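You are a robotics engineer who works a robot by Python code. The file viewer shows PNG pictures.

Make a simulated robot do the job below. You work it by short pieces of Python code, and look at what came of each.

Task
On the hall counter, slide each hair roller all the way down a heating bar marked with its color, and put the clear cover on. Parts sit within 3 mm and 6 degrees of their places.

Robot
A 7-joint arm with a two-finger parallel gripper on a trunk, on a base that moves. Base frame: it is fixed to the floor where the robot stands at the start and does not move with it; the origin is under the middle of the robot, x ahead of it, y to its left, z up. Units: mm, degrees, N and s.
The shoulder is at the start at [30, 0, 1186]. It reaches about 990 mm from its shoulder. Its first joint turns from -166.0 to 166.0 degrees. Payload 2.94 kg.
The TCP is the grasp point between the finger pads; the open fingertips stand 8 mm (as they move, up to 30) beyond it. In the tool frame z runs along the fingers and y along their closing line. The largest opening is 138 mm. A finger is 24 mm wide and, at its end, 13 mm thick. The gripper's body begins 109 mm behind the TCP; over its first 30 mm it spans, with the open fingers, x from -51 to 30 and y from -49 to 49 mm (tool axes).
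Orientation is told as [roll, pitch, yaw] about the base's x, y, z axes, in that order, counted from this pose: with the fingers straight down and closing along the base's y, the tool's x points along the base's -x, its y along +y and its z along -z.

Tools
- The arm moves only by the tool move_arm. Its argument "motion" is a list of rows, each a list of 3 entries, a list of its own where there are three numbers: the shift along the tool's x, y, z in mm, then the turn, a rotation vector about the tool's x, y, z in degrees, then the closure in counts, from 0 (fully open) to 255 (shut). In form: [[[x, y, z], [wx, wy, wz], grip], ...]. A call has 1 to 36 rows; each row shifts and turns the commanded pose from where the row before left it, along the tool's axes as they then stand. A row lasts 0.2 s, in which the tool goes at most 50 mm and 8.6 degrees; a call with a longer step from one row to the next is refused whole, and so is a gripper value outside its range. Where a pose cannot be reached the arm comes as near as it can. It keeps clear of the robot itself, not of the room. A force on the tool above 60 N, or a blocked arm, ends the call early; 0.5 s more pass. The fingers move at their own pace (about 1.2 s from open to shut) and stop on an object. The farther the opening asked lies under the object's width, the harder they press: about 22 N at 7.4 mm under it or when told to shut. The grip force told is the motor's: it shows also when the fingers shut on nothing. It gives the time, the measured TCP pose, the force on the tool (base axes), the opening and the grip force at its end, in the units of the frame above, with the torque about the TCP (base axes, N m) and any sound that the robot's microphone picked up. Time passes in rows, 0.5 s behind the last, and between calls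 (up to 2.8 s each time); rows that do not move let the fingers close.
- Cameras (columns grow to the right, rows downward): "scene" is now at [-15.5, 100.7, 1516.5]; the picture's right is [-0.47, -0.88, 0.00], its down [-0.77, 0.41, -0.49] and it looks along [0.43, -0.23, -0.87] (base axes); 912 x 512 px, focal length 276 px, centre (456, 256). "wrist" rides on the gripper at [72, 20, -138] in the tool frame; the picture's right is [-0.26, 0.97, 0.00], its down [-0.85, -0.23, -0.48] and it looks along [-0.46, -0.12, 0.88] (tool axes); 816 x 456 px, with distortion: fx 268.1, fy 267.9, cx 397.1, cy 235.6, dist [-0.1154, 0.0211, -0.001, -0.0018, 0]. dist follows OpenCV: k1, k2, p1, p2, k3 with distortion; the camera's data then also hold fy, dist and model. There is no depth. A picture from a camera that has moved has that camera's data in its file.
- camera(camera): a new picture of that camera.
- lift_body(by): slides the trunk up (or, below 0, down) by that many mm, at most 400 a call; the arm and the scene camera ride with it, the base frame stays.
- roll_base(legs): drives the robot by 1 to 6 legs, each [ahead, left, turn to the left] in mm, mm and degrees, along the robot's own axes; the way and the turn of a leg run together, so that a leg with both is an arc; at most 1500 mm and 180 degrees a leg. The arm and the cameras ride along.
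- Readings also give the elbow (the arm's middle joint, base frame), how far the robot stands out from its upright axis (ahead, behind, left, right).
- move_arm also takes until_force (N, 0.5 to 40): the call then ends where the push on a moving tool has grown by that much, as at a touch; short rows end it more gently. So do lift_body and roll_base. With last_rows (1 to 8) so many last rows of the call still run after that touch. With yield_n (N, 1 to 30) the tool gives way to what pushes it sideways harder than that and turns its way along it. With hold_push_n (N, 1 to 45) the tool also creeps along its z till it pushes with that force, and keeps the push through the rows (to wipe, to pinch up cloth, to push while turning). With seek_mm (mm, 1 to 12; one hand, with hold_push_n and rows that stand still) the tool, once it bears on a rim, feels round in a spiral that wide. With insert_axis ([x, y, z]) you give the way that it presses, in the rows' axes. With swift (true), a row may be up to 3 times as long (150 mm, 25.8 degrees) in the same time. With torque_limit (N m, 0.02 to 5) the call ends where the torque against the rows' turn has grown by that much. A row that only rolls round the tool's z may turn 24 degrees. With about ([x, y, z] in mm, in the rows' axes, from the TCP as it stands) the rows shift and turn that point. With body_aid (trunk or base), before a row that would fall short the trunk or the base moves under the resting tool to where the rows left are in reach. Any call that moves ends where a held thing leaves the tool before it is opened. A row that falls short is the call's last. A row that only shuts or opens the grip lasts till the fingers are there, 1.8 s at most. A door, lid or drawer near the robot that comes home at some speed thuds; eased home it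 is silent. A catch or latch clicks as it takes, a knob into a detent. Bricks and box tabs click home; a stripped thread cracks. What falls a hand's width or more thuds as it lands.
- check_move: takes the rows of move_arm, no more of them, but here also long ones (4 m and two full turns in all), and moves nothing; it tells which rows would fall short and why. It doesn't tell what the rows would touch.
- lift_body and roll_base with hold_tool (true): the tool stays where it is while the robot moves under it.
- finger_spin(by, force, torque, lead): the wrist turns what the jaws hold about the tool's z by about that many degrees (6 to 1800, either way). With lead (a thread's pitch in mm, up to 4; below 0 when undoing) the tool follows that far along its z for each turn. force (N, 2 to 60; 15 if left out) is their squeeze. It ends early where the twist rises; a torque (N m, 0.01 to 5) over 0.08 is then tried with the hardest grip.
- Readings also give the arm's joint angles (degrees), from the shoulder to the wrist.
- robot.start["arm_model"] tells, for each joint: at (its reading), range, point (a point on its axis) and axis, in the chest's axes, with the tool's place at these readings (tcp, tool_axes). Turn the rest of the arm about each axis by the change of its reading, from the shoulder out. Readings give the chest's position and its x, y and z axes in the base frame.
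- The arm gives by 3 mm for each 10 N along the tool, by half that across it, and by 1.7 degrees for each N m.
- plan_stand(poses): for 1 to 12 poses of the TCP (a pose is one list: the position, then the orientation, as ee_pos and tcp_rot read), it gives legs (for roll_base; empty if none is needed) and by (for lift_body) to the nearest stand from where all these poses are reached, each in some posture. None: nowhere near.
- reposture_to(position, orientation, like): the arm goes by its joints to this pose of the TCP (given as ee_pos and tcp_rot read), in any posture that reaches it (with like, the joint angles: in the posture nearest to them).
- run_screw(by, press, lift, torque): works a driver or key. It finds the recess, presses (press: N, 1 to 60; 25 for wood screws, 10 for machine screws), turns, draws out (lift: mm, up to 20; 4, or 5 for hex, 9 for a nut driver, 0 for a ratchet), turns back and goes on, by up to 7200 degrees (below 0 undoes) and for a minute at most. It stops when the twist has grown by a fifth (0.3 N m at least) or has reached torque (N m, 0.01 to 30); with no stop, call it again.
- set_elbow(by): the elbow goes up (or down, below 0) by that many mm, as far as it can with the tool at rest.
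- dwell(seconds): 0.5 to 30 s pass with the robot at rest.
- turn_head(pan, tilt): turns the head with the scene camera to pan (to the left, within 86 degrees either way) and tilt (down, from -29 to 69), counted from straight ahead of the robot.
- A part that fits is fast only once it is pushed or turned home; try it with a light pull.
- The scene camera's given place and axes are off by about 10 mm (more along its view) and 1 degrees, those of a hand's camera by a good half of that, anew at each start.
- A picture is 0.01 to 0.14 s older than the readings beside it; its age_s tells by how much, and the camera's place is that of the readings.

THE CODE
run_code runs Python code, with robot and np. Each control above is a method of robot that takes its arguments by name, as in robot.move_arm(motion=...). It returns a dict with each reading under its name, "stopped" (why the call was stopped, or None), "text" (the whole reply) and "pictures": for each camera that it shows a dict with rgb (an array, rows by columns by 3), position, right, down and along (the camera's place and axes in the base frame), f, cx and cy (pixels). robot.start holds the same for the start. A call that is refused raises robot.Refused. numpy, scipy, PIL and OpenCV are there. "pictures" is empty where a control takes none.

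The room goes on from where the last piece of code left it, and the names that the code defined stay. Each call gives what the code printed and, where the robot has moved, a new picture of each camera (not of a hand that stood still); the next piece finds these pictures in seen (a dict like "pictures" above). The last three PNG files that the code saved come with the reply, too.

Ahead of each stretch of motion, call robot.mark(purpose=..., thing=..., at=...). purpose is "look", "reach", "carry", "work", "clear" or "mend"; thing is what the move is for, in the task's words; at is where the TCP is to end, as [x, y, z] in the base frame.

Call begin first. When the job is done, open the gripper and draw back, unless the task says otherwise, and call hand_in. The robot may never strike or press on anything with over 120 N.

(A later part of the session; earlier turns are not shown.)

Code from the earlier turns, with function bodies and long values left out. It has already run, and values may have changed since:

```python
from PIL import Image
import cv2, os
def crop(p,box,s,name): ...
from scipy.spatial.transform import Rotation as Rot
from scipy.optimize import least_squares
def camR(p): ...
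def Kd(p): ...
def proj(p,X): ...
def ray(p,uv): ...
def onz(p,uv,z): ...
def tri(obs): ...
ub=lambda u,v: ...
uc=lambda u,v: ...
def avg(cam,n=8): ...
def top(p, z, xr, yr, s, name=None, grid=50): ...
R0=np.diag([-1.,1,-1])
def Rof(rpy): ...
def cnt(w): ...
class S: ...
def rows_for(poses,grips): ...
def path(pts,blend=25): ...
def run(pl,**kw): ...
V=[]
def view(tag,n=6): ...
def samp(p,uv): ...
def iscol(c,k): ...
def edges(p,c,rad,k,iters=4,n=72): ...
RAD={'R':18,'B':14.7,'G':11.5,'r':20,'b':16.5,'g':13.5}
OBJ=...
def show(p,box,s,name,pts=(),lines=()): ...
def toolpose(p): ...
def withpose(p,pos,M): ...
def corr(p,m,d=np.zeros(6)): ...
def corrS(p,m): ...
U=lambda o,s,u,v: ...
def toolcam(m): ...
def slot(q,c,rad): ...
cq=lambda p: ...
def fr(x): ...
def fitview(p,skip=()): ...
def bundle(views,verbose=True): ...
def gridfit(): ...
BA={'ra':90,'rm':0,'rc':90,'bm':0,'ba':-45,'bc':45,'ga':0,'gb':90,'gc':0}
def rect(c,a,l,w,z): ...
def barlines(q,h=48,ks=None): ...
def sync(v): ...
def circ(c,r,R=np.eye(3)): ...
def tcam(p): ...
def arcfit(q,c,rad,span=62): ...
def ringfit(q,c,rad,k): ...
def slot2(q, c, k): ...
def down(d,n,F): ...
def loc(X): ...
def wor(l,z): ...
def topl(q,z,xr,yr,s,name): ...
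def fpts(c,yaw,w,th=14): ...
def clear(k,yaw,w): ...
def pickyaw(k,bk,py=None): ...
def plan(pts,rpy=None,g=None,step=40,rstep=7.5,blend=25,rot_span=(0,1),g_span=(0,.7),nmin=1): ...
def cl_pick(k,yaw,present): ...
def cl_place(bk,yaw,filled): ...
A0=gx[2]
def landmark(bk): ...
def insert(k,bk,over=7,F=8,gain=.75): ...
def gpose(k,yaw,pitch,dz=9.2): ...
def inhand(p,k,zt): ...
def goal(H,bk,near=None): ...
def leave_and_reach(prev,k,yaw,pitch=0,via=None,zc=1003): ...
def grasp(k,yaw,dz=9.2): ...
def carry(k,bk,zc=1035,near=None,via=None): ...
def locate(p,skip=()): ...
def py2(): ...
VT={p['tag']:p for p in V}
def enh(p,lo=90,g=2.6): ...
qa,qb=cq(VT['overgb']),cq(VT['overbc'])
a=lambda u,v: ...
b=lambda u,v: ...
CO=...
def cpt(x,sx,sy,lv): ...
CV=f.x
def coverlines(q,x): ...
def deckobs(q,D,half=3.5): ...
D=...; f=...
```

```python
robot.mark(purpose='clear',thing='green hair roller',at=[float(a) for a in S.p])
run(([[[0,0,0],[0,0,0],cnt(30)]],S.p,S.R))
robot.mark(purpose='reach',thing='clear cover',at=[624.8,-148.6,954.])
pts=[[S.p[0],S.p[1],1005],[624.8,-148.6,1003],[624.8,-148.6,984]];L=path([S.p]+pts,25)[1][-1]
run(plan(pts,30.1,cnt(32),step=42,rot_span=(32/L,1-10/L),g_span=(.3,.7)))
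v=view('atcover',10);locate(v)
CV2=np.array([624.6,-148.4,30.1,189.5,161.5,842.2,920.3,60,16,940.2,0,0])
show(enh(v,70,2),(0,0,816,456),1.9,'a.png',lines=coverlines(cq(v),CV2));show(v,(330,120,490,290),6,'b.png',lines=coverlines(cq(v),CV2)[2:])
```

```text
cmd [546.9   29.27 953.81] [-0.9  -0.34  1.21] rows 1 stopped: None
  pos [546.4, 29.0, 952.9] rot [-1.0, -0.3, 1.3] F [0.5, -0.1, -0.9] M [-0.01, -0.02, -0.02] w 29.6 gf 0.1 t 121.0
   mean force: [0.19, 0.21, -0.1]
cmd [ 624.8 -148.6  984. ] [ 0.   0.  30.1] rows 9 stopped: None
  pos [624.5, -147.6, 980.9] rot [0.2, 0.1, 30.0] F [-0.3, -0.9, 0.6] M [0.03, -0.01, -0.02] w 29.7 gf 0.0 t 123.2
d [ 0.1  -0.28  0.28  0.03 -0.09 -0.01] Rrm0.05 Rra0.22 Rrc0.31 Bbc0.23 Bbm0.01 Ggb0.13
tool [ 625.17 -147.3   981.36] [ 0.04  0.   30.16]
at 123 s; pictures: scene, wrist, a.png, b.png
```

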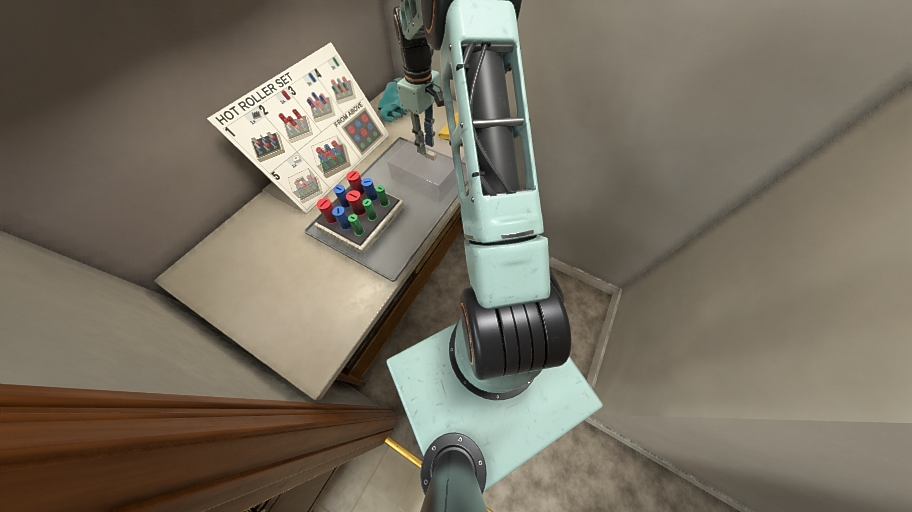

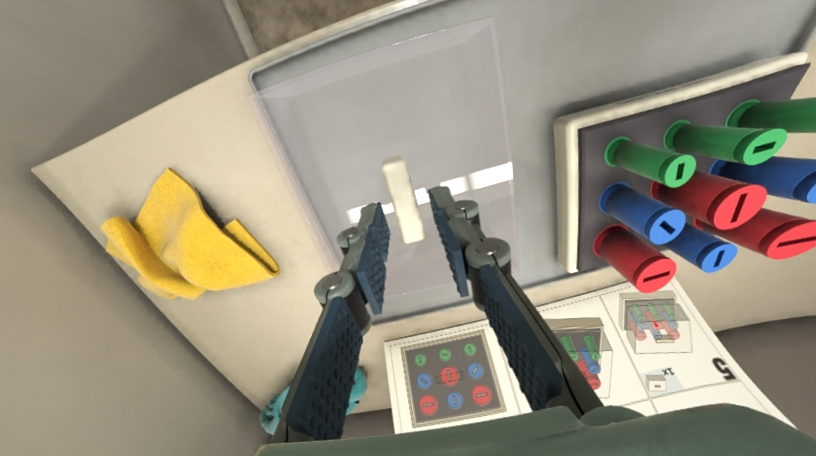

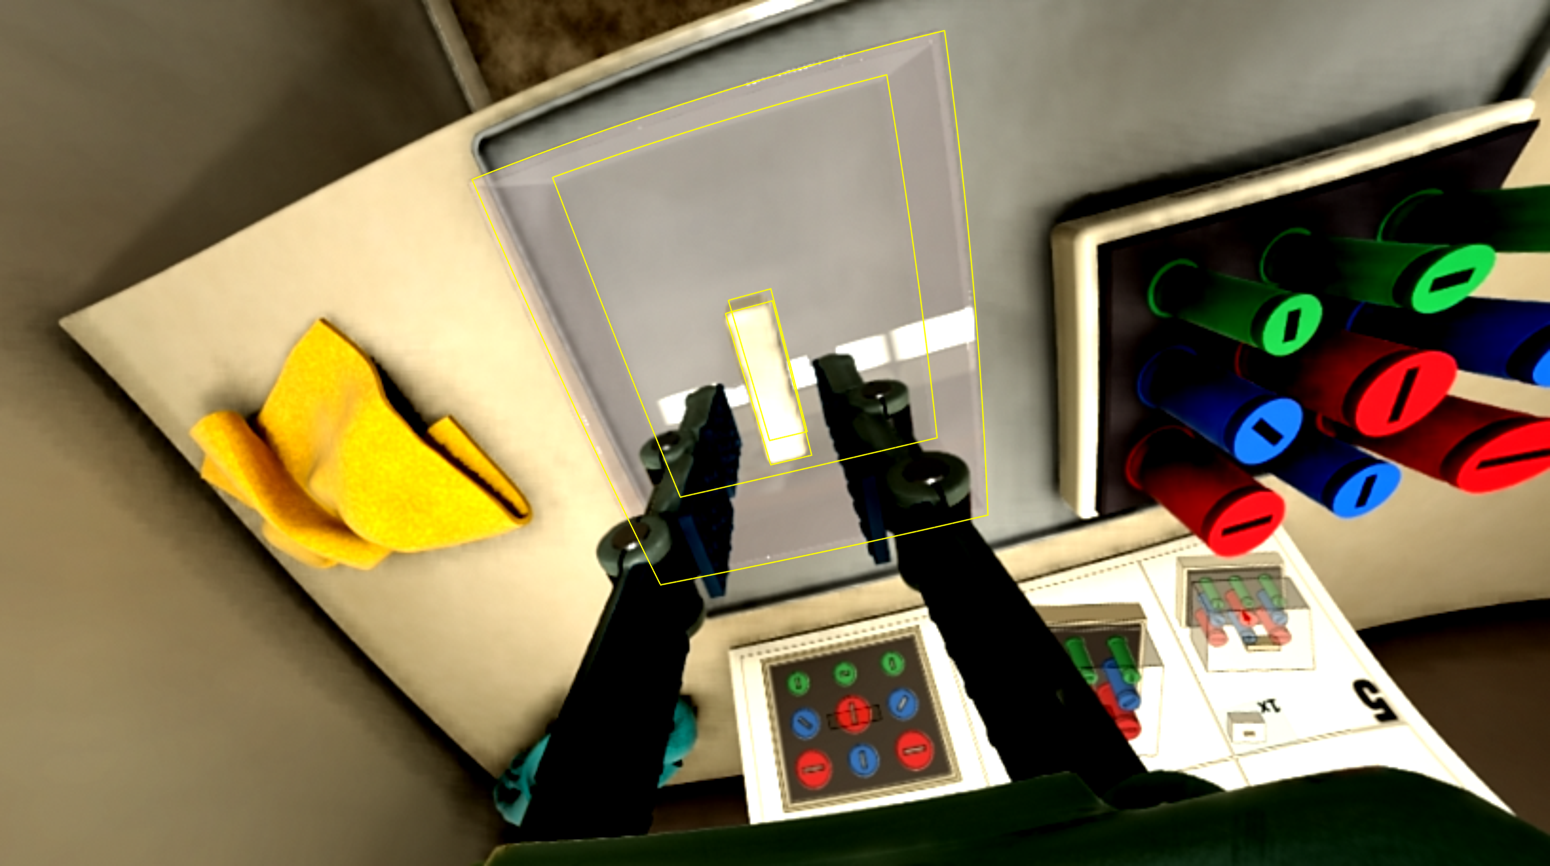

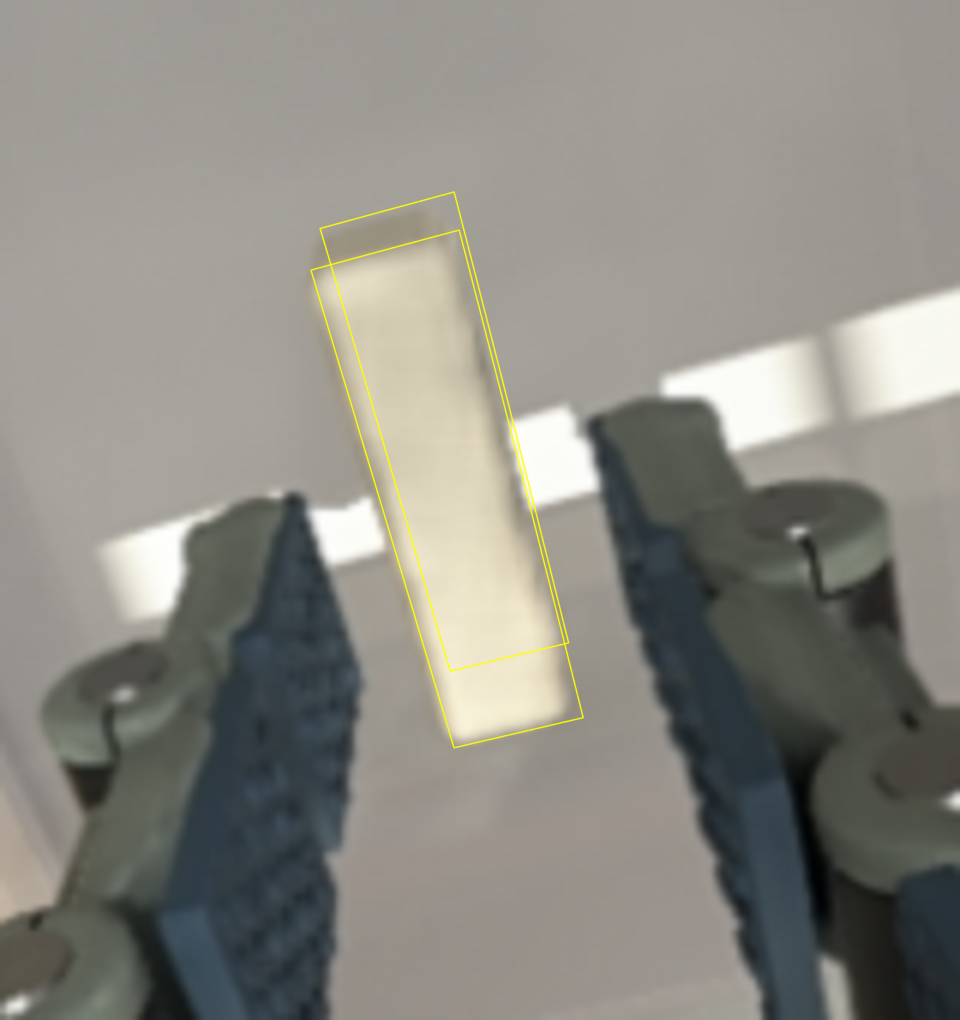

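```python
landmark('gc')
an=np.radians(30.1);c=CV2[:2]+.2*np.array([np.cos(an),np.sin(an)])-.7*np.array([-np.sin(an),np.cos(an)]);CV2[:2]=c
g=np.r_[c+.15*(S.p[:2]-c),954.5]
rows,p,R=plan([[g[0],g[1],S.p[2]-7],g],30.1,step=12,blend=3)
rows+=[[[0,0,0],[0,0,0],S.g],[[0,0,0],[0,0,0],255]]
run((rows,p,R));v=view('gripcover',12);locate(v)
import matplotlib;matplotlib.use('Agg')
```

```text
gc top off bar [0.17 0.99] sd [0. 0.] 1 tri 
cmd [ 625.13 -148.66  954.5 ] [ 0.   0.  30.1] rows 6 stopped: None
  pos [625.1, -149.7, 953.6] rot [0.3, 0.2, 30.0] F [0.3, -0.5, -0.2] M [0.01, -0.03, 0.02] w 15.9 gf 21.4 t 125.1
   mean force: [-0.1, -0.1, 0.36]
d [-0.28  0.76  0.46  0.06  0.01 -0.03] Rrm0.12 Rrc0.27 Bbc0.20 Bbm0.04 Ggc0.13
tool [ 625.29 -149.03  954.84] [ 0.17  0.05 30.25]
Traceback (most recent call last):
  File "code51", line 8, in <module>
    import matplotlib;matplotlib.use('Agg')
    ^^^^^^^^^^^^^^^^^
ModuleNotFoundError: No module named 'matplotlib'
at 125 s; pictures: scene, wrist
```

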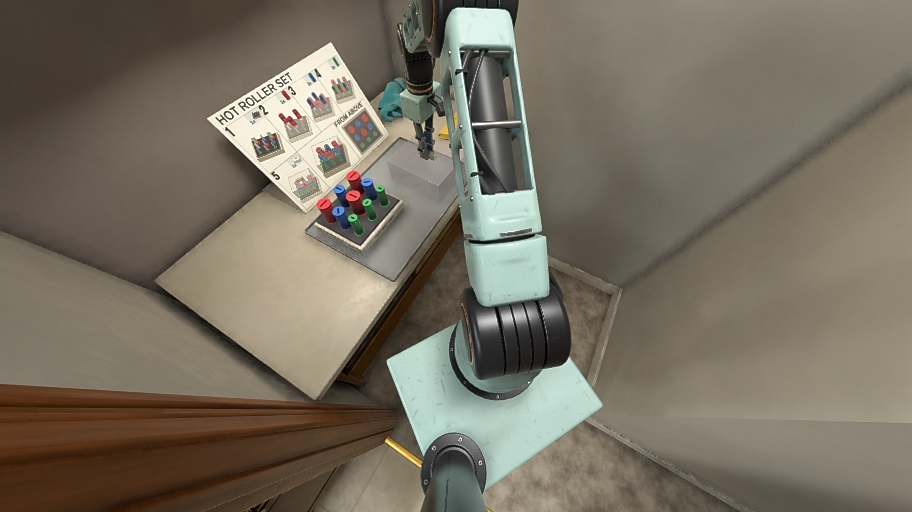

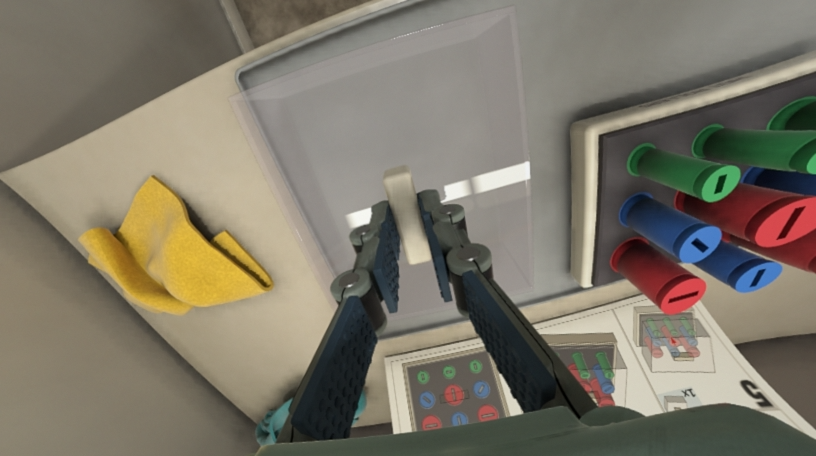

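```python
def rectool(p,z,s=4,ext=(110,95)):
    q=tcam(p);xs=np.arange(ext[0],-ext[0],-1/s);ys=np.arange(-ext[1],ext[1],1/s);X,Y=np.meshgrid(xs,ys,indexing='ij')
    uv=proj(q,np.stack([X,Y,np.full_like(X,z)],-1)).astype(np.float32);return cv2.remap(p['f32'],uv[...,0],uv[...,1],cv2.INTER_CUBIC),xs,ys
def tint(I): return ((I[...,0]+I[...,2])/2-I[...,1])
def both(p,z,name,lo=90,g=2.5):
    I,xs,ys=rectool(p,z);A=np.clip((I-lo)*g,0,255).astype(np.uint8);T=np.clip(tint(I)*22+90,0,255).astype(np.uint8);T=np.dstack([T]*3)
    for im in(A,T):
        for sx in(1,-1):
            for sy in(1,-1):cv2.drawMarker(im,(int((95+sy*80.75)*4),int((110-sx*94.75)*4)),(255,255,0),cv2.MARKER_CROSS,30,1)
    Image.fromarray(np.hstack([A,T])).save(name)
ztop=S.p[2]-920.3
both(v,ztop,'a.png');both(v,ztop+78,'b.png')
```

```text
at 125 s; pictures: a.png, b.png
```

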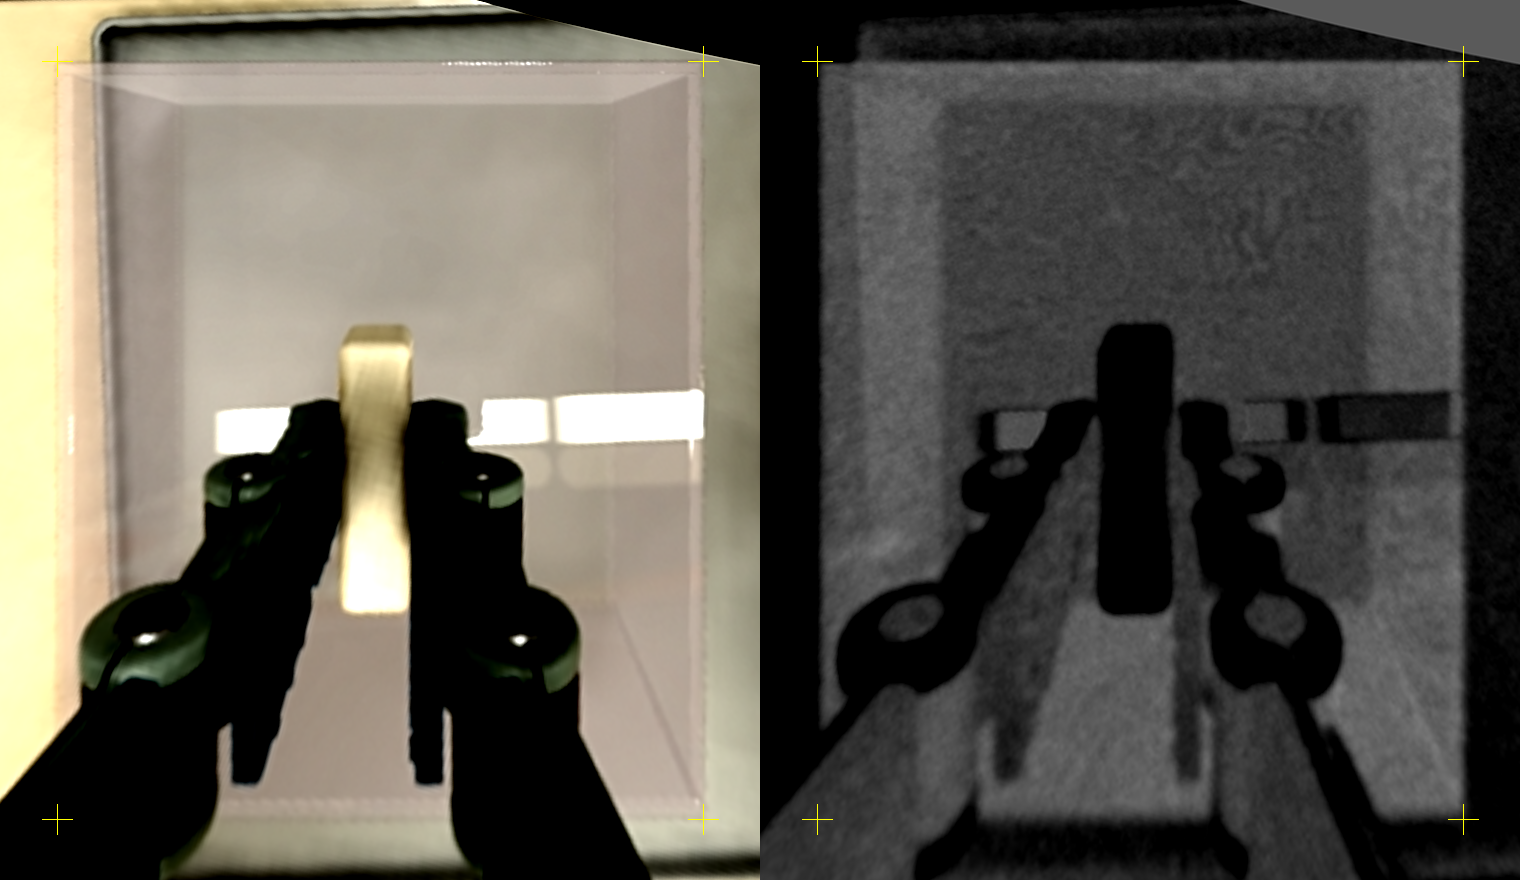

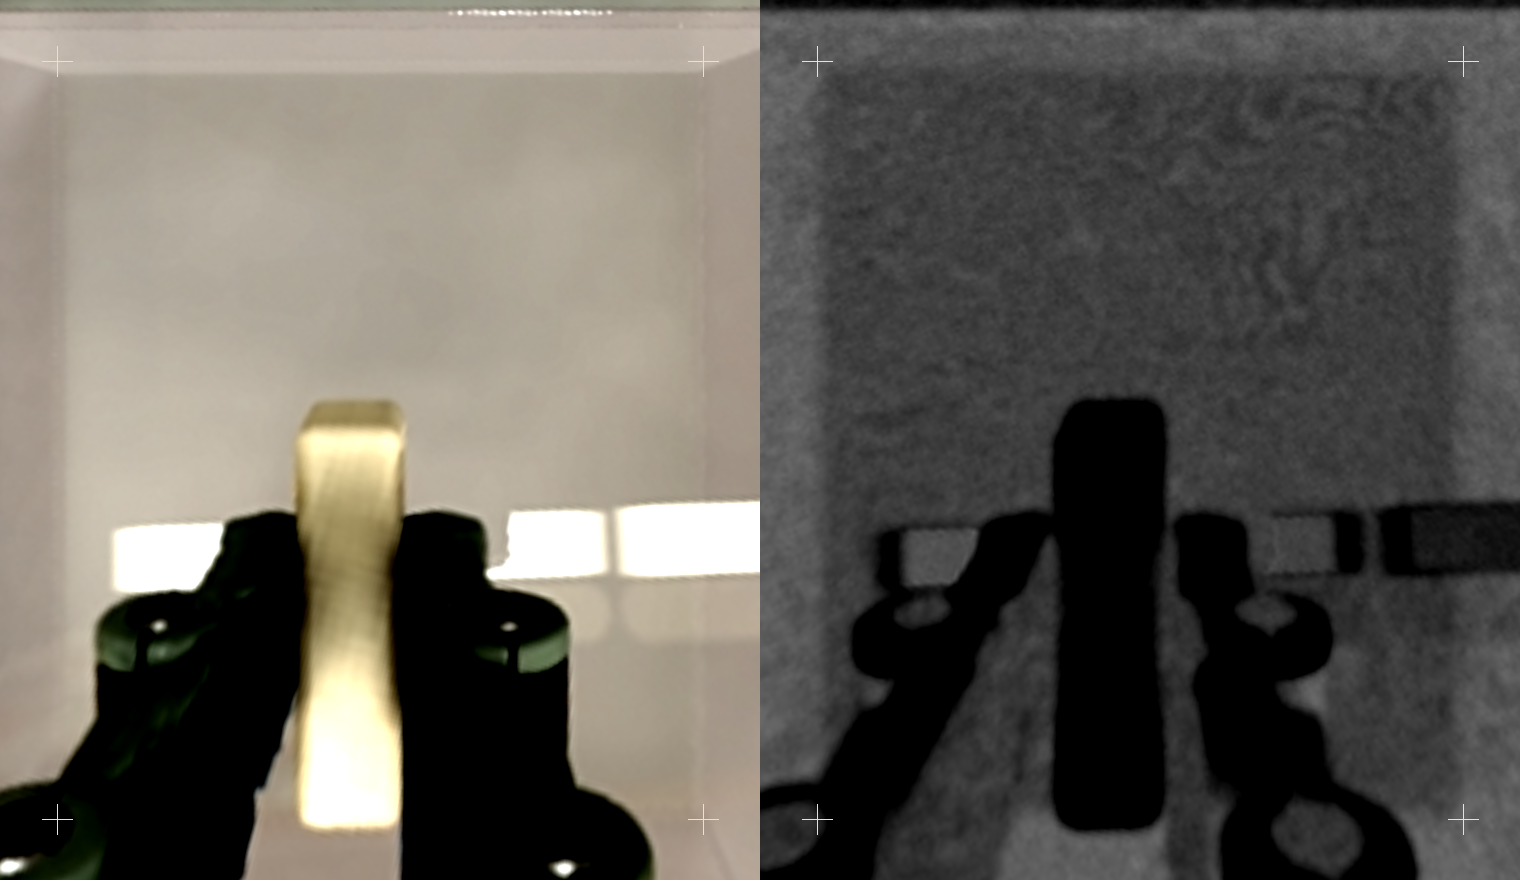

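```python
zb=ztop+78;DC=wor([3.93,0.],874.3);seat=DC+[0,0,zb];YC=A0-90
robot.mark(purpose='carry',thing='clear cover',at=[float(a) for a in seat])
pts=[[S.p[0],S.p[1],1088],[seat[0],seat[1],1088],[seat[0],seat[1],1068]];L=path([S.p]+pts,20)[1][-1]
pl=plan(pts,YC,step=35,rstep=8,blend=20,rot_span=(118/L,1-10/L));ck=robot.check_move(motion=pl[0])['text'];print(ck);assert 'every row' in ck
run(pl);v=view('covhigh',12);locate(v);print(seat,YC)
both(v,ztop,'a.png',50,1.6);both(v,zb,'b.png',50,1.6)
```

```text
every row is in reach
cmd [ 558.31  103.72 1068.  ] [ -0.     0.   -57.77] rows 24 stopped: None
  pos [558.7, 103.2, 1068.5] rot [-0.4, 0.0, -57.7] F [0.1, 0.2, -2.8] M [0.0, -0.01, 0.05] w 15.9 gf 21.7 t 130.2
no marks seen
tool [ 558.77  104.55 1068.34] [ -0.47  -0.05 -57.56]
[558.31 103.72 986.84] -57.76606323304815
at 130 s; pictures: scene, wrist, a.png, b.png
```

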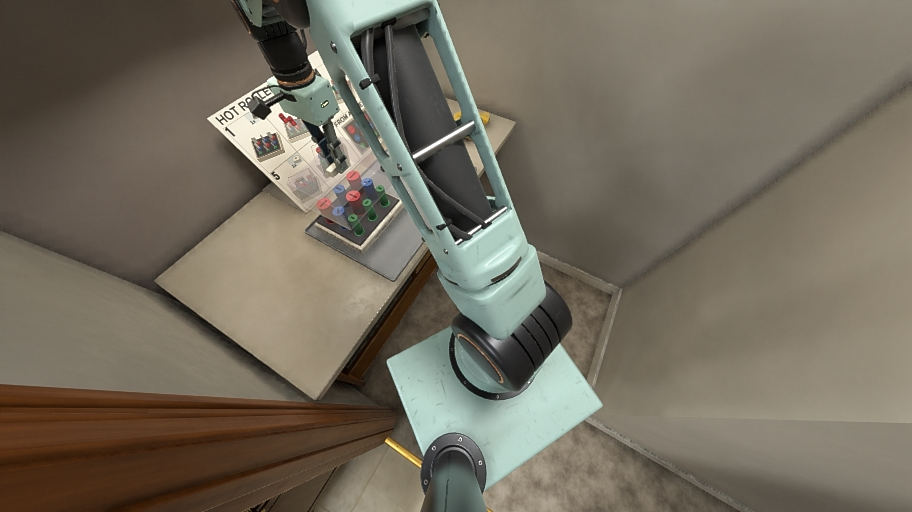

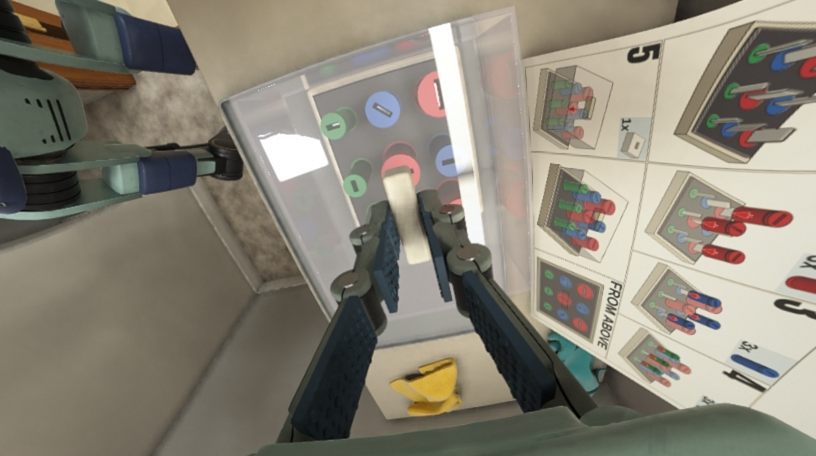

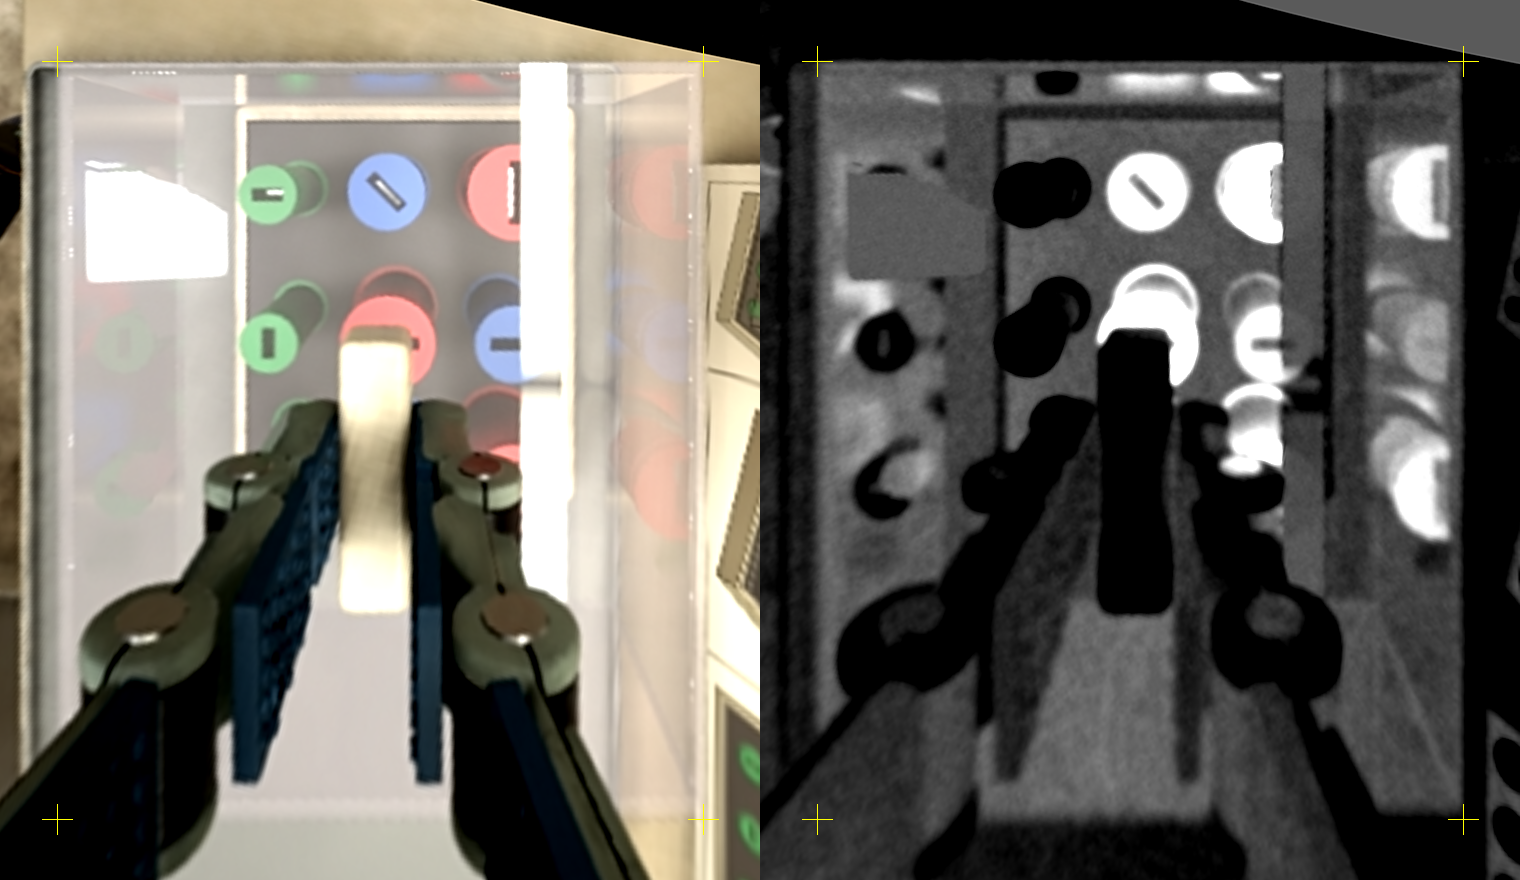

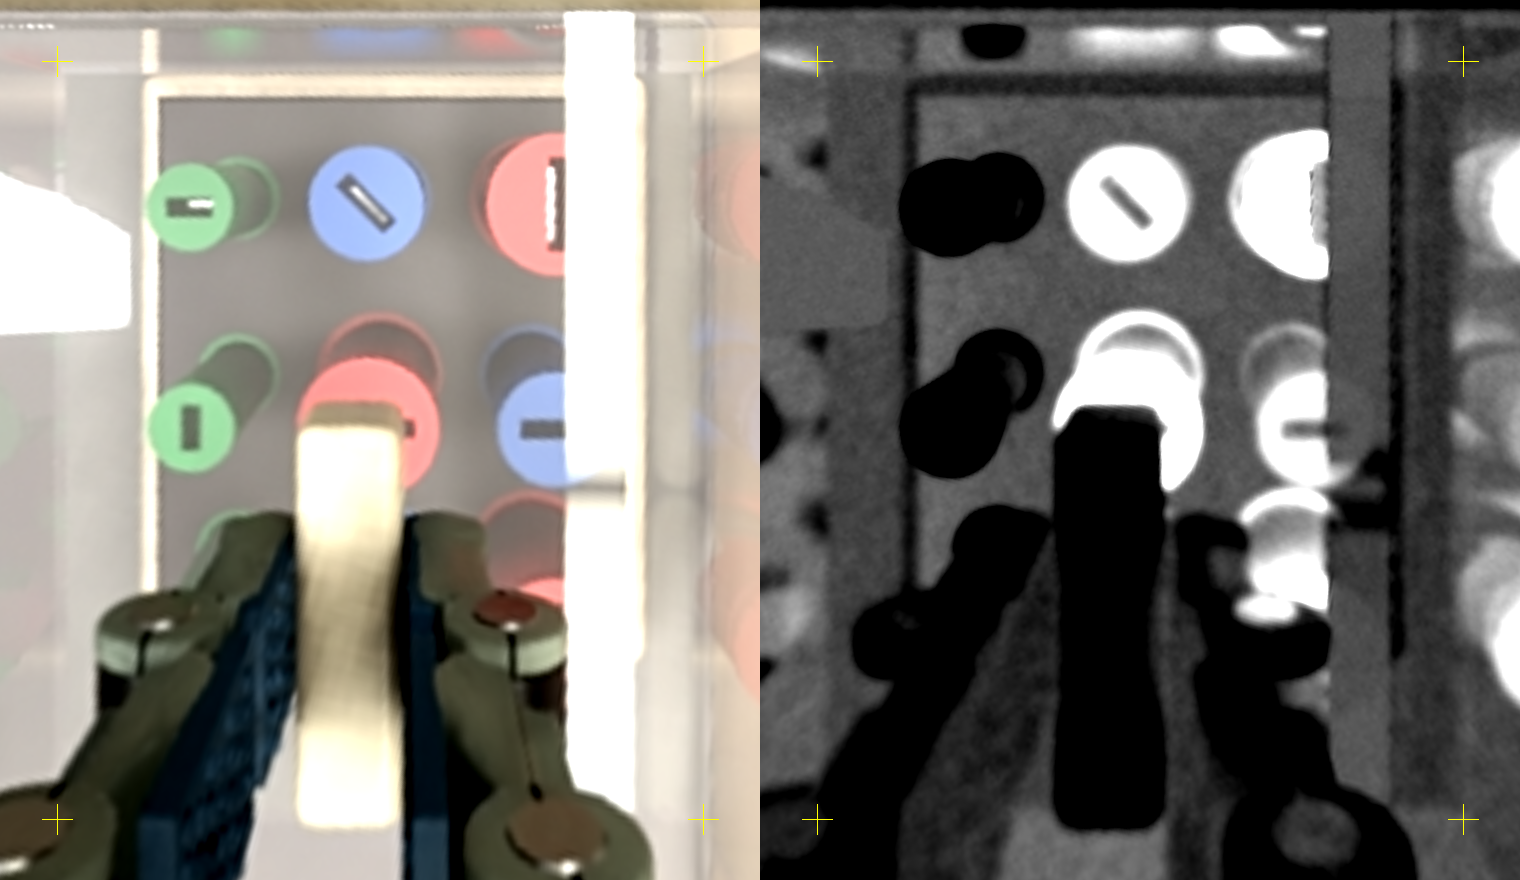

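```python
def iscol(c,k):
    r,g,b=c[...,0],c[...,1],c[...,2]
    if k=='r':return (r>1.25*g)&(r>1.2*b)&(r>120)
    if k=='g':return (g>1.12*r)&(g>1.1*b)&(g>95)
    return (b>1.2*r)&(b>1.12*g)&(b>110)
locate(v);CB=np.array([0,0.,zb])
def covoff():print('cover rim off seat (case axes)',loc(S.p+S.R@CB)-[3.93,0],'height %.2f'%((S.p+S.R@CB)[2]-874.3),'rpy',Rot.from_matrix(S.R@R0).as_euler('xyz',degrees=True)-[0,0,YC])
covoff();assert np.linalg.norm(S.p[:2]-seat[:2])<5
run(plan([np.r_[seat[:2]+.2*(S.p-seat)[:2],seat[2]+16]],YC,step=14))
v=view('covlow',12);locate(v);covoff();both(v,zb,'b.png',50,1.6)
```

```text
d [ 0.73  0.03  0.38 -0.02 -0.04 -0.05] Rrm0.08 Rra0.12 Bbm0.09 Bba0.10 Ggb0.12 Gga0.07
tool [ 559.52  104.51 1068.76] [ -0.45  -0.09 -57.62]
cover rim off seat (case axes) [ 0.57 -0.16] height 81.92 rpy [-0.45 -0.09  0.15]
cmd [ 558.55  103.88 1002.84] [  0.     0.   -57.77] rows 7 stopped: None
  pos [557.9, 102.8, 1002.5] rot [0.2, -0.1, -58.2] F [1.1, 0.9, -1.9] M [-0.03, -0.01, -0.01] w 15.9 gf 21.2 t 131.9
d [ 0.27  0.21 -0.22 -0.04 -0.01 -0.01] Rra0.11 Bbc0.20 Bbm0.19 Bba0.07 Ggb0.05
tool [ 558.03  104.   1003.29] [  0.05  -0.26 -58.15]
cover rim off seat (case axes) [ 0.   -0.12] height 16.45 rpy [ 0.05 -0.26 -0.38]
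at 132 s; pictures: scene, wrist, b.png
```

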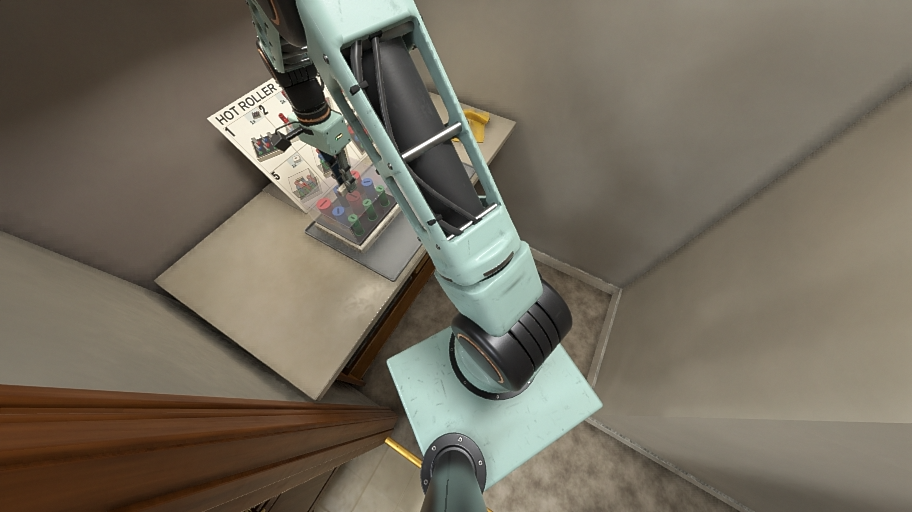

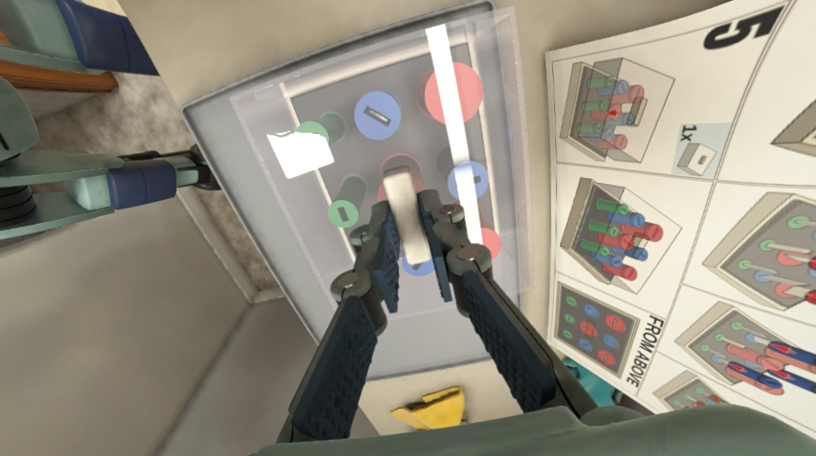

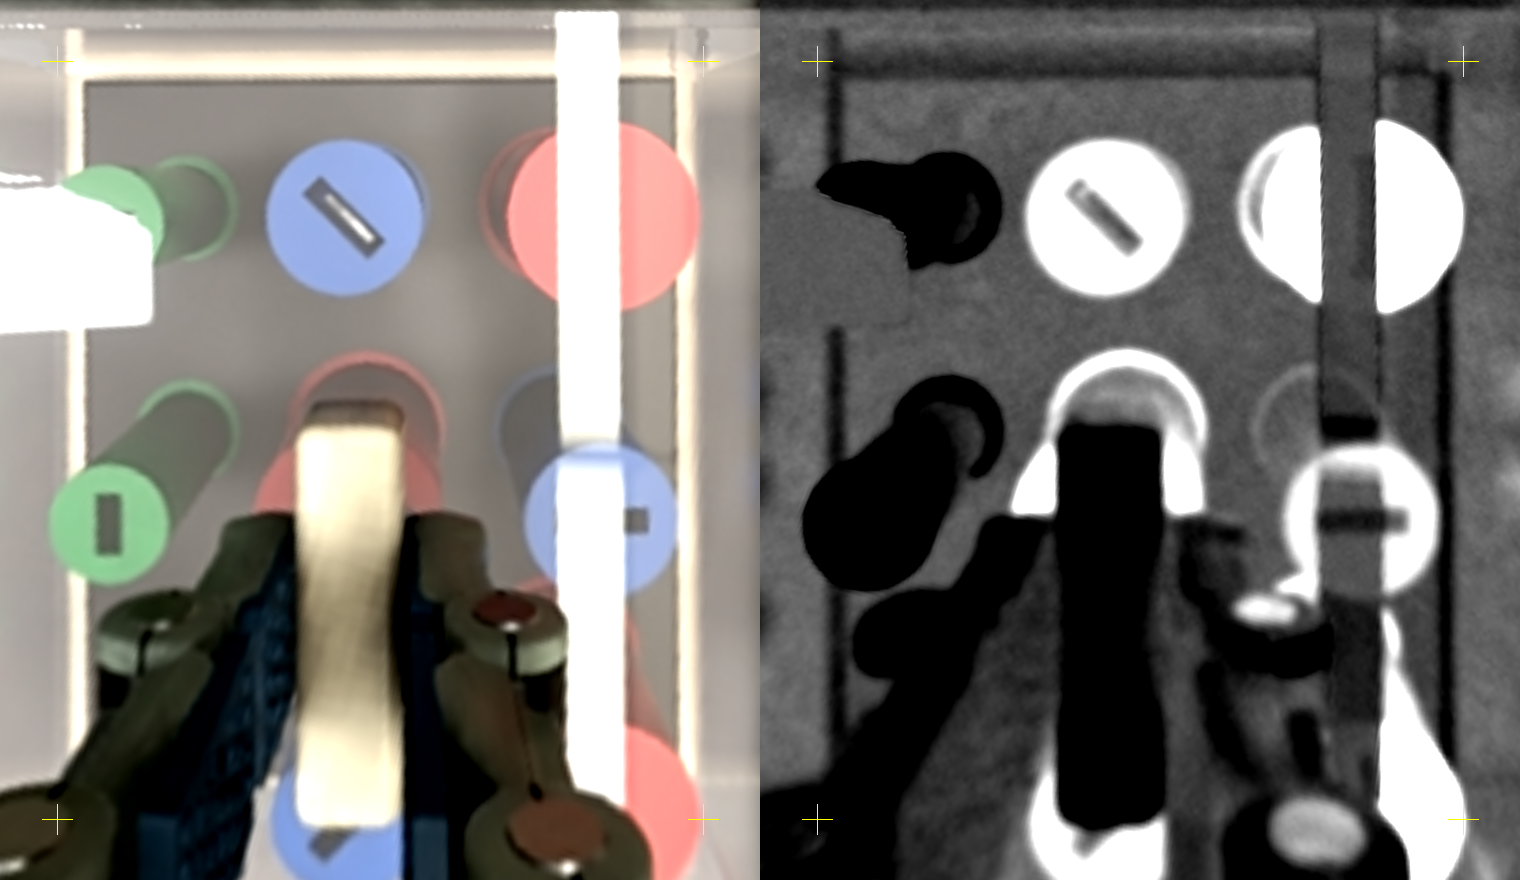

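```python
robot.mark(purpose='work',thing='clear cover',at=[float(a) for a in seat])
Q=Rof([0.02,-.1,YC-.08]);xy=(DC-Q@CB)[:2];zs=np.arange(S.p[2]-2,seat[2]-10,-2)
r=run(rows_for([(np.r_[xy,z],Q) for z in zs],[255]*len(zs)),until_force=15);print(r['text'])
v=view('covseat',12);locate(v);covoff();both(v,ztop,'a.png',50,1.6);both(v,zb,'b.png',50,1.6)
```

```text
cmd [558.18 103.87 977.29] [  0.02  -0.1  -57.85] rows 13 stopped: stopped in row 13: the force on the tool changed by as much as was asked; the commanded pose now lies on the row's line, as far along as the tool got
  pos [559.3, 103.8, 987.0] rot [0.1, 0.2, -57.7] F [-0.1, 0.6, 0.2] M [0.04, 0.03, 0.04] w 15.9 gf 22.0 t 135.0
clock: 135.0
ee_pos: [559.3, 103.8, 987.0]
tcp_rot: [0.1, 0.2, -57.7]
wrist_force: [-0.1, 0.6, 0.2]
moment: [0.04, 0.03, 0.04]
grip_width: 15.9
grasp_force: 22.0
joint angles: [-15.0, 37.2, -5.7, 91.8, 4.8, 51.2, 65.2]
elbow: [266.9, 56.3, 1452.9]
joints allow a turn about the tool's z of: [140.0, -280.0]
trunk travel left (down, up): [-407.0, 47.0]
robot x, y, heading: [-5.4, -2.5, -0.0]
stands out: [615.0, 283.0, 283.0, 283.0]
chest position: [0.3, 0.4, 1184.8]
chest axes: [[1.0, 0.0, 0.0], [0.0, 1.0, 0.0], [0.0, 0.0, 1.0]]
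head pan, tilt: [-28.0, 60.8]
stopped in row 13: the force on the tool changed by as much as was asked; the commanded pose now lies on the row's line, as far along as the tool got
d [ 1.52  0.52 -1.28  0.03 -0.02 -0.14] Rra0.09 Rrc0.18 Bbc0.35 Bbm0.13 Bba0.09 Ggb0.08
tool [558.99 103.82 987.11] [  0.08   0.14 -57.69]
cover rim off seat (case axes) [ 0.78 -0.01] height 0.27 rpy [0.08 0.14 0.07]
at 135 s; pictures: scene, wrist, a.png, b.png
```

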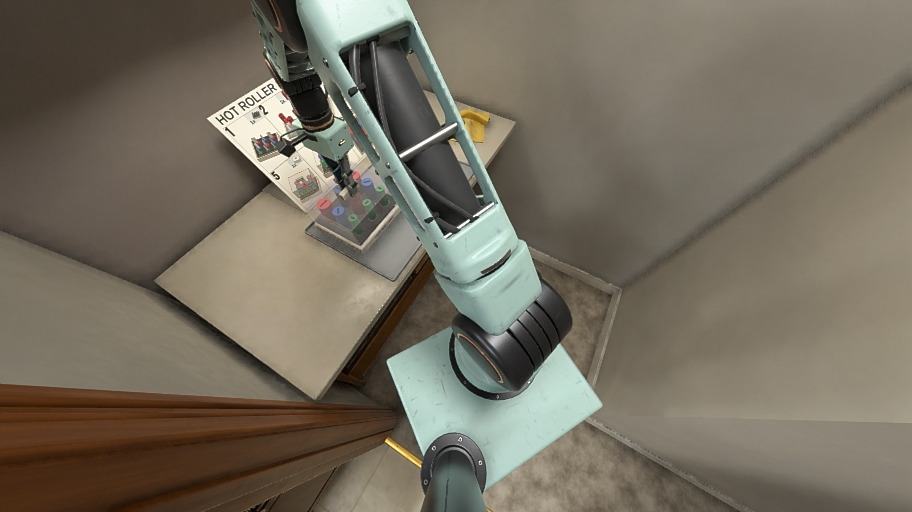

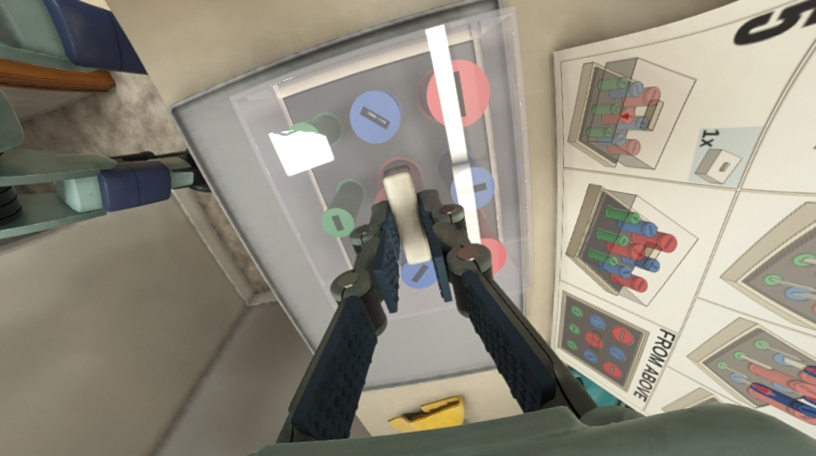

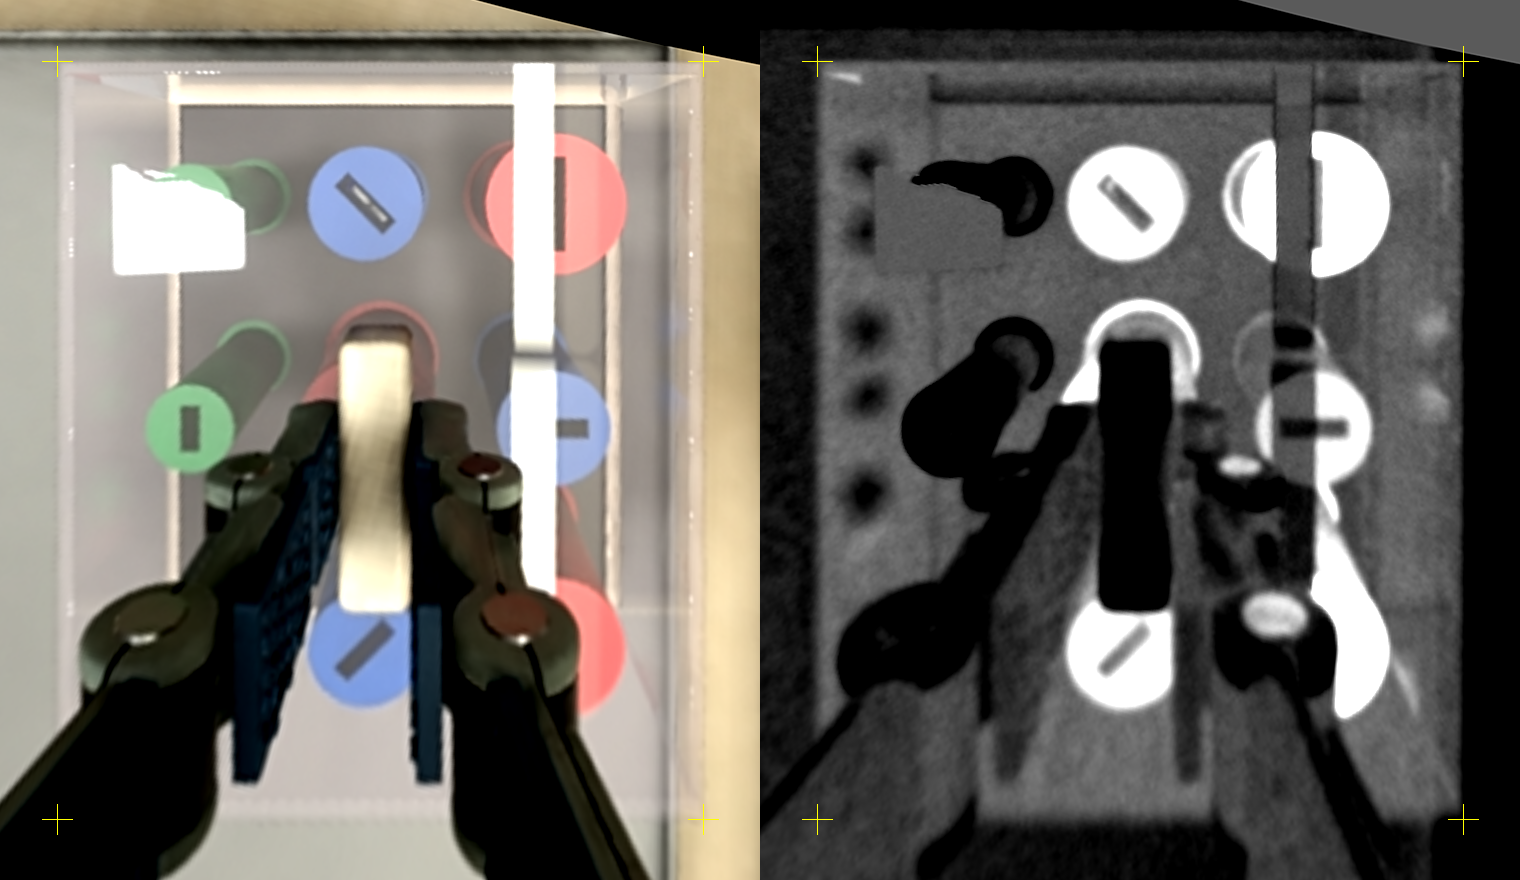

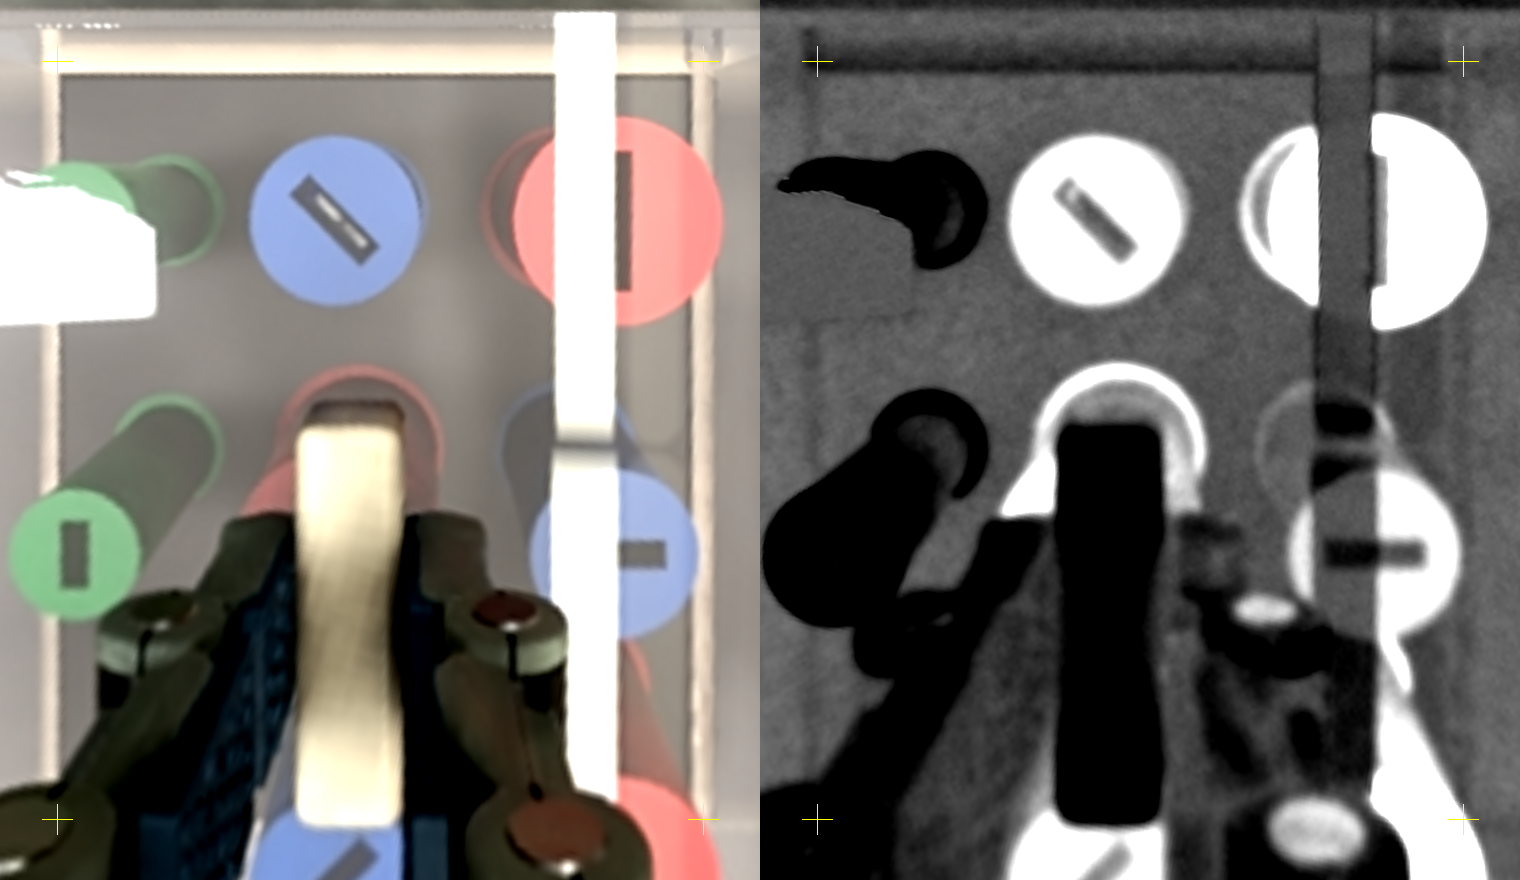

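```python
end=[450.,-40.,1090.]
robot.mark(purpose='clear',thing='clear cover',at=end)
run(([[[0,0,0],[0,0,0],cnt(34)]],S.p,S.R))
run(plan([[S.p[0],S.p[1],1055],end],-10,0,step=40,rstep=8.3,blend=30,rot_span=(.15,1),g_span=(.1,.8)))
v=view('end',10);locate(v);q=cq(v);s=avg('scene',3)
CF=np.array([DC[0],DC[1],YC,189.5,161.5,874.3,952.3,60,16,972.3,0,0])
show(v,(480,0,816,300),4,'a.png',lines=coverlines(q,CF));crop(v,(480,0,816,300),4,'b.png');crop(s,(290,150,430,285),8,'c.png')
for bk in BA:
    k=bk[0].upper()+bk;i0=max(i for i,p in enumerate(V) if p['tag'].replace(' ','').startswith('seat'+bk));ps=[p for p in V[i0+1:] if k in p['E']]
    if bk=='gc':ps=[p for p in V if p['tag'] in('atcover','gripcover')]
    obs=[(cq(p),proj(cq(p),ringfit(cq(p),OBJ[k],RAD[k[0]],bk[0])['c'])) for p in ps if not p['tag'].startswith(('cov','end'))]
    print(bk,'top off bar',OBJ[k][:2]-OBJ[bk][:2],'height',round(tri(obs)[0][2]-OBJ[bk][2],1) if len(obs)>1 else '-')
```

```text
cmd [558.99 103.82 987.11] [  0.08   0.14 -57.69] rows 1 stopped: None
  pos [558.8, 102.2, 985.6] rot [0.1, 0.2, -57.7] F [-0.2, 0.2, -0.1] M [-0.04, 0.02, 0.0] w 33.4 gf 0.0 t 135.8
   mean force: [-0.16, -0.11, -0.13]
cmd [ 450.  -40. 1090.] [ -0.   0. -10.] rows 10 stopped: None
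  pos [450.0, -41.3, 1088.8] rot [0.5, -0.2, -10.2] F [0.5, -1.0, 0.0] M [-0.05, -0.01, 0.02] w 137.9 gf 0.1 t 138.3
d [ 0.65  1.36 -0.36  0.05 -0.04  0.02] Rra0.15 Rrc0.14 Bbc0.05 Bba0.01 Ggb0.10 Gga0.06 Ggc0.18
tool [ 449.75  -41.5  1088.04] [ 0.5  -0.22 -9.95]
ra top off bar [-0.06  0.3 ] height 61.9
rm top off bar [ 0.68 -0.11] height 62.1
rc top off bar [-0.26 -0.25] height 61.9
bm top off bar [-0.34 -0.67] height 62.1
ba top off bar [-0.28  0.5 ] height 62.0
bc top off bar [ 0.3  -0.59] height 62.0
ga top off bar [-0.15 -0.72] height -
gb top off bar [ 0.24 -0.54] height 61.9
gc top off bar [0.17 0.99] height 61.7
at 138 s; pictures: scene, wrist, a.png, b.png, c.png
```

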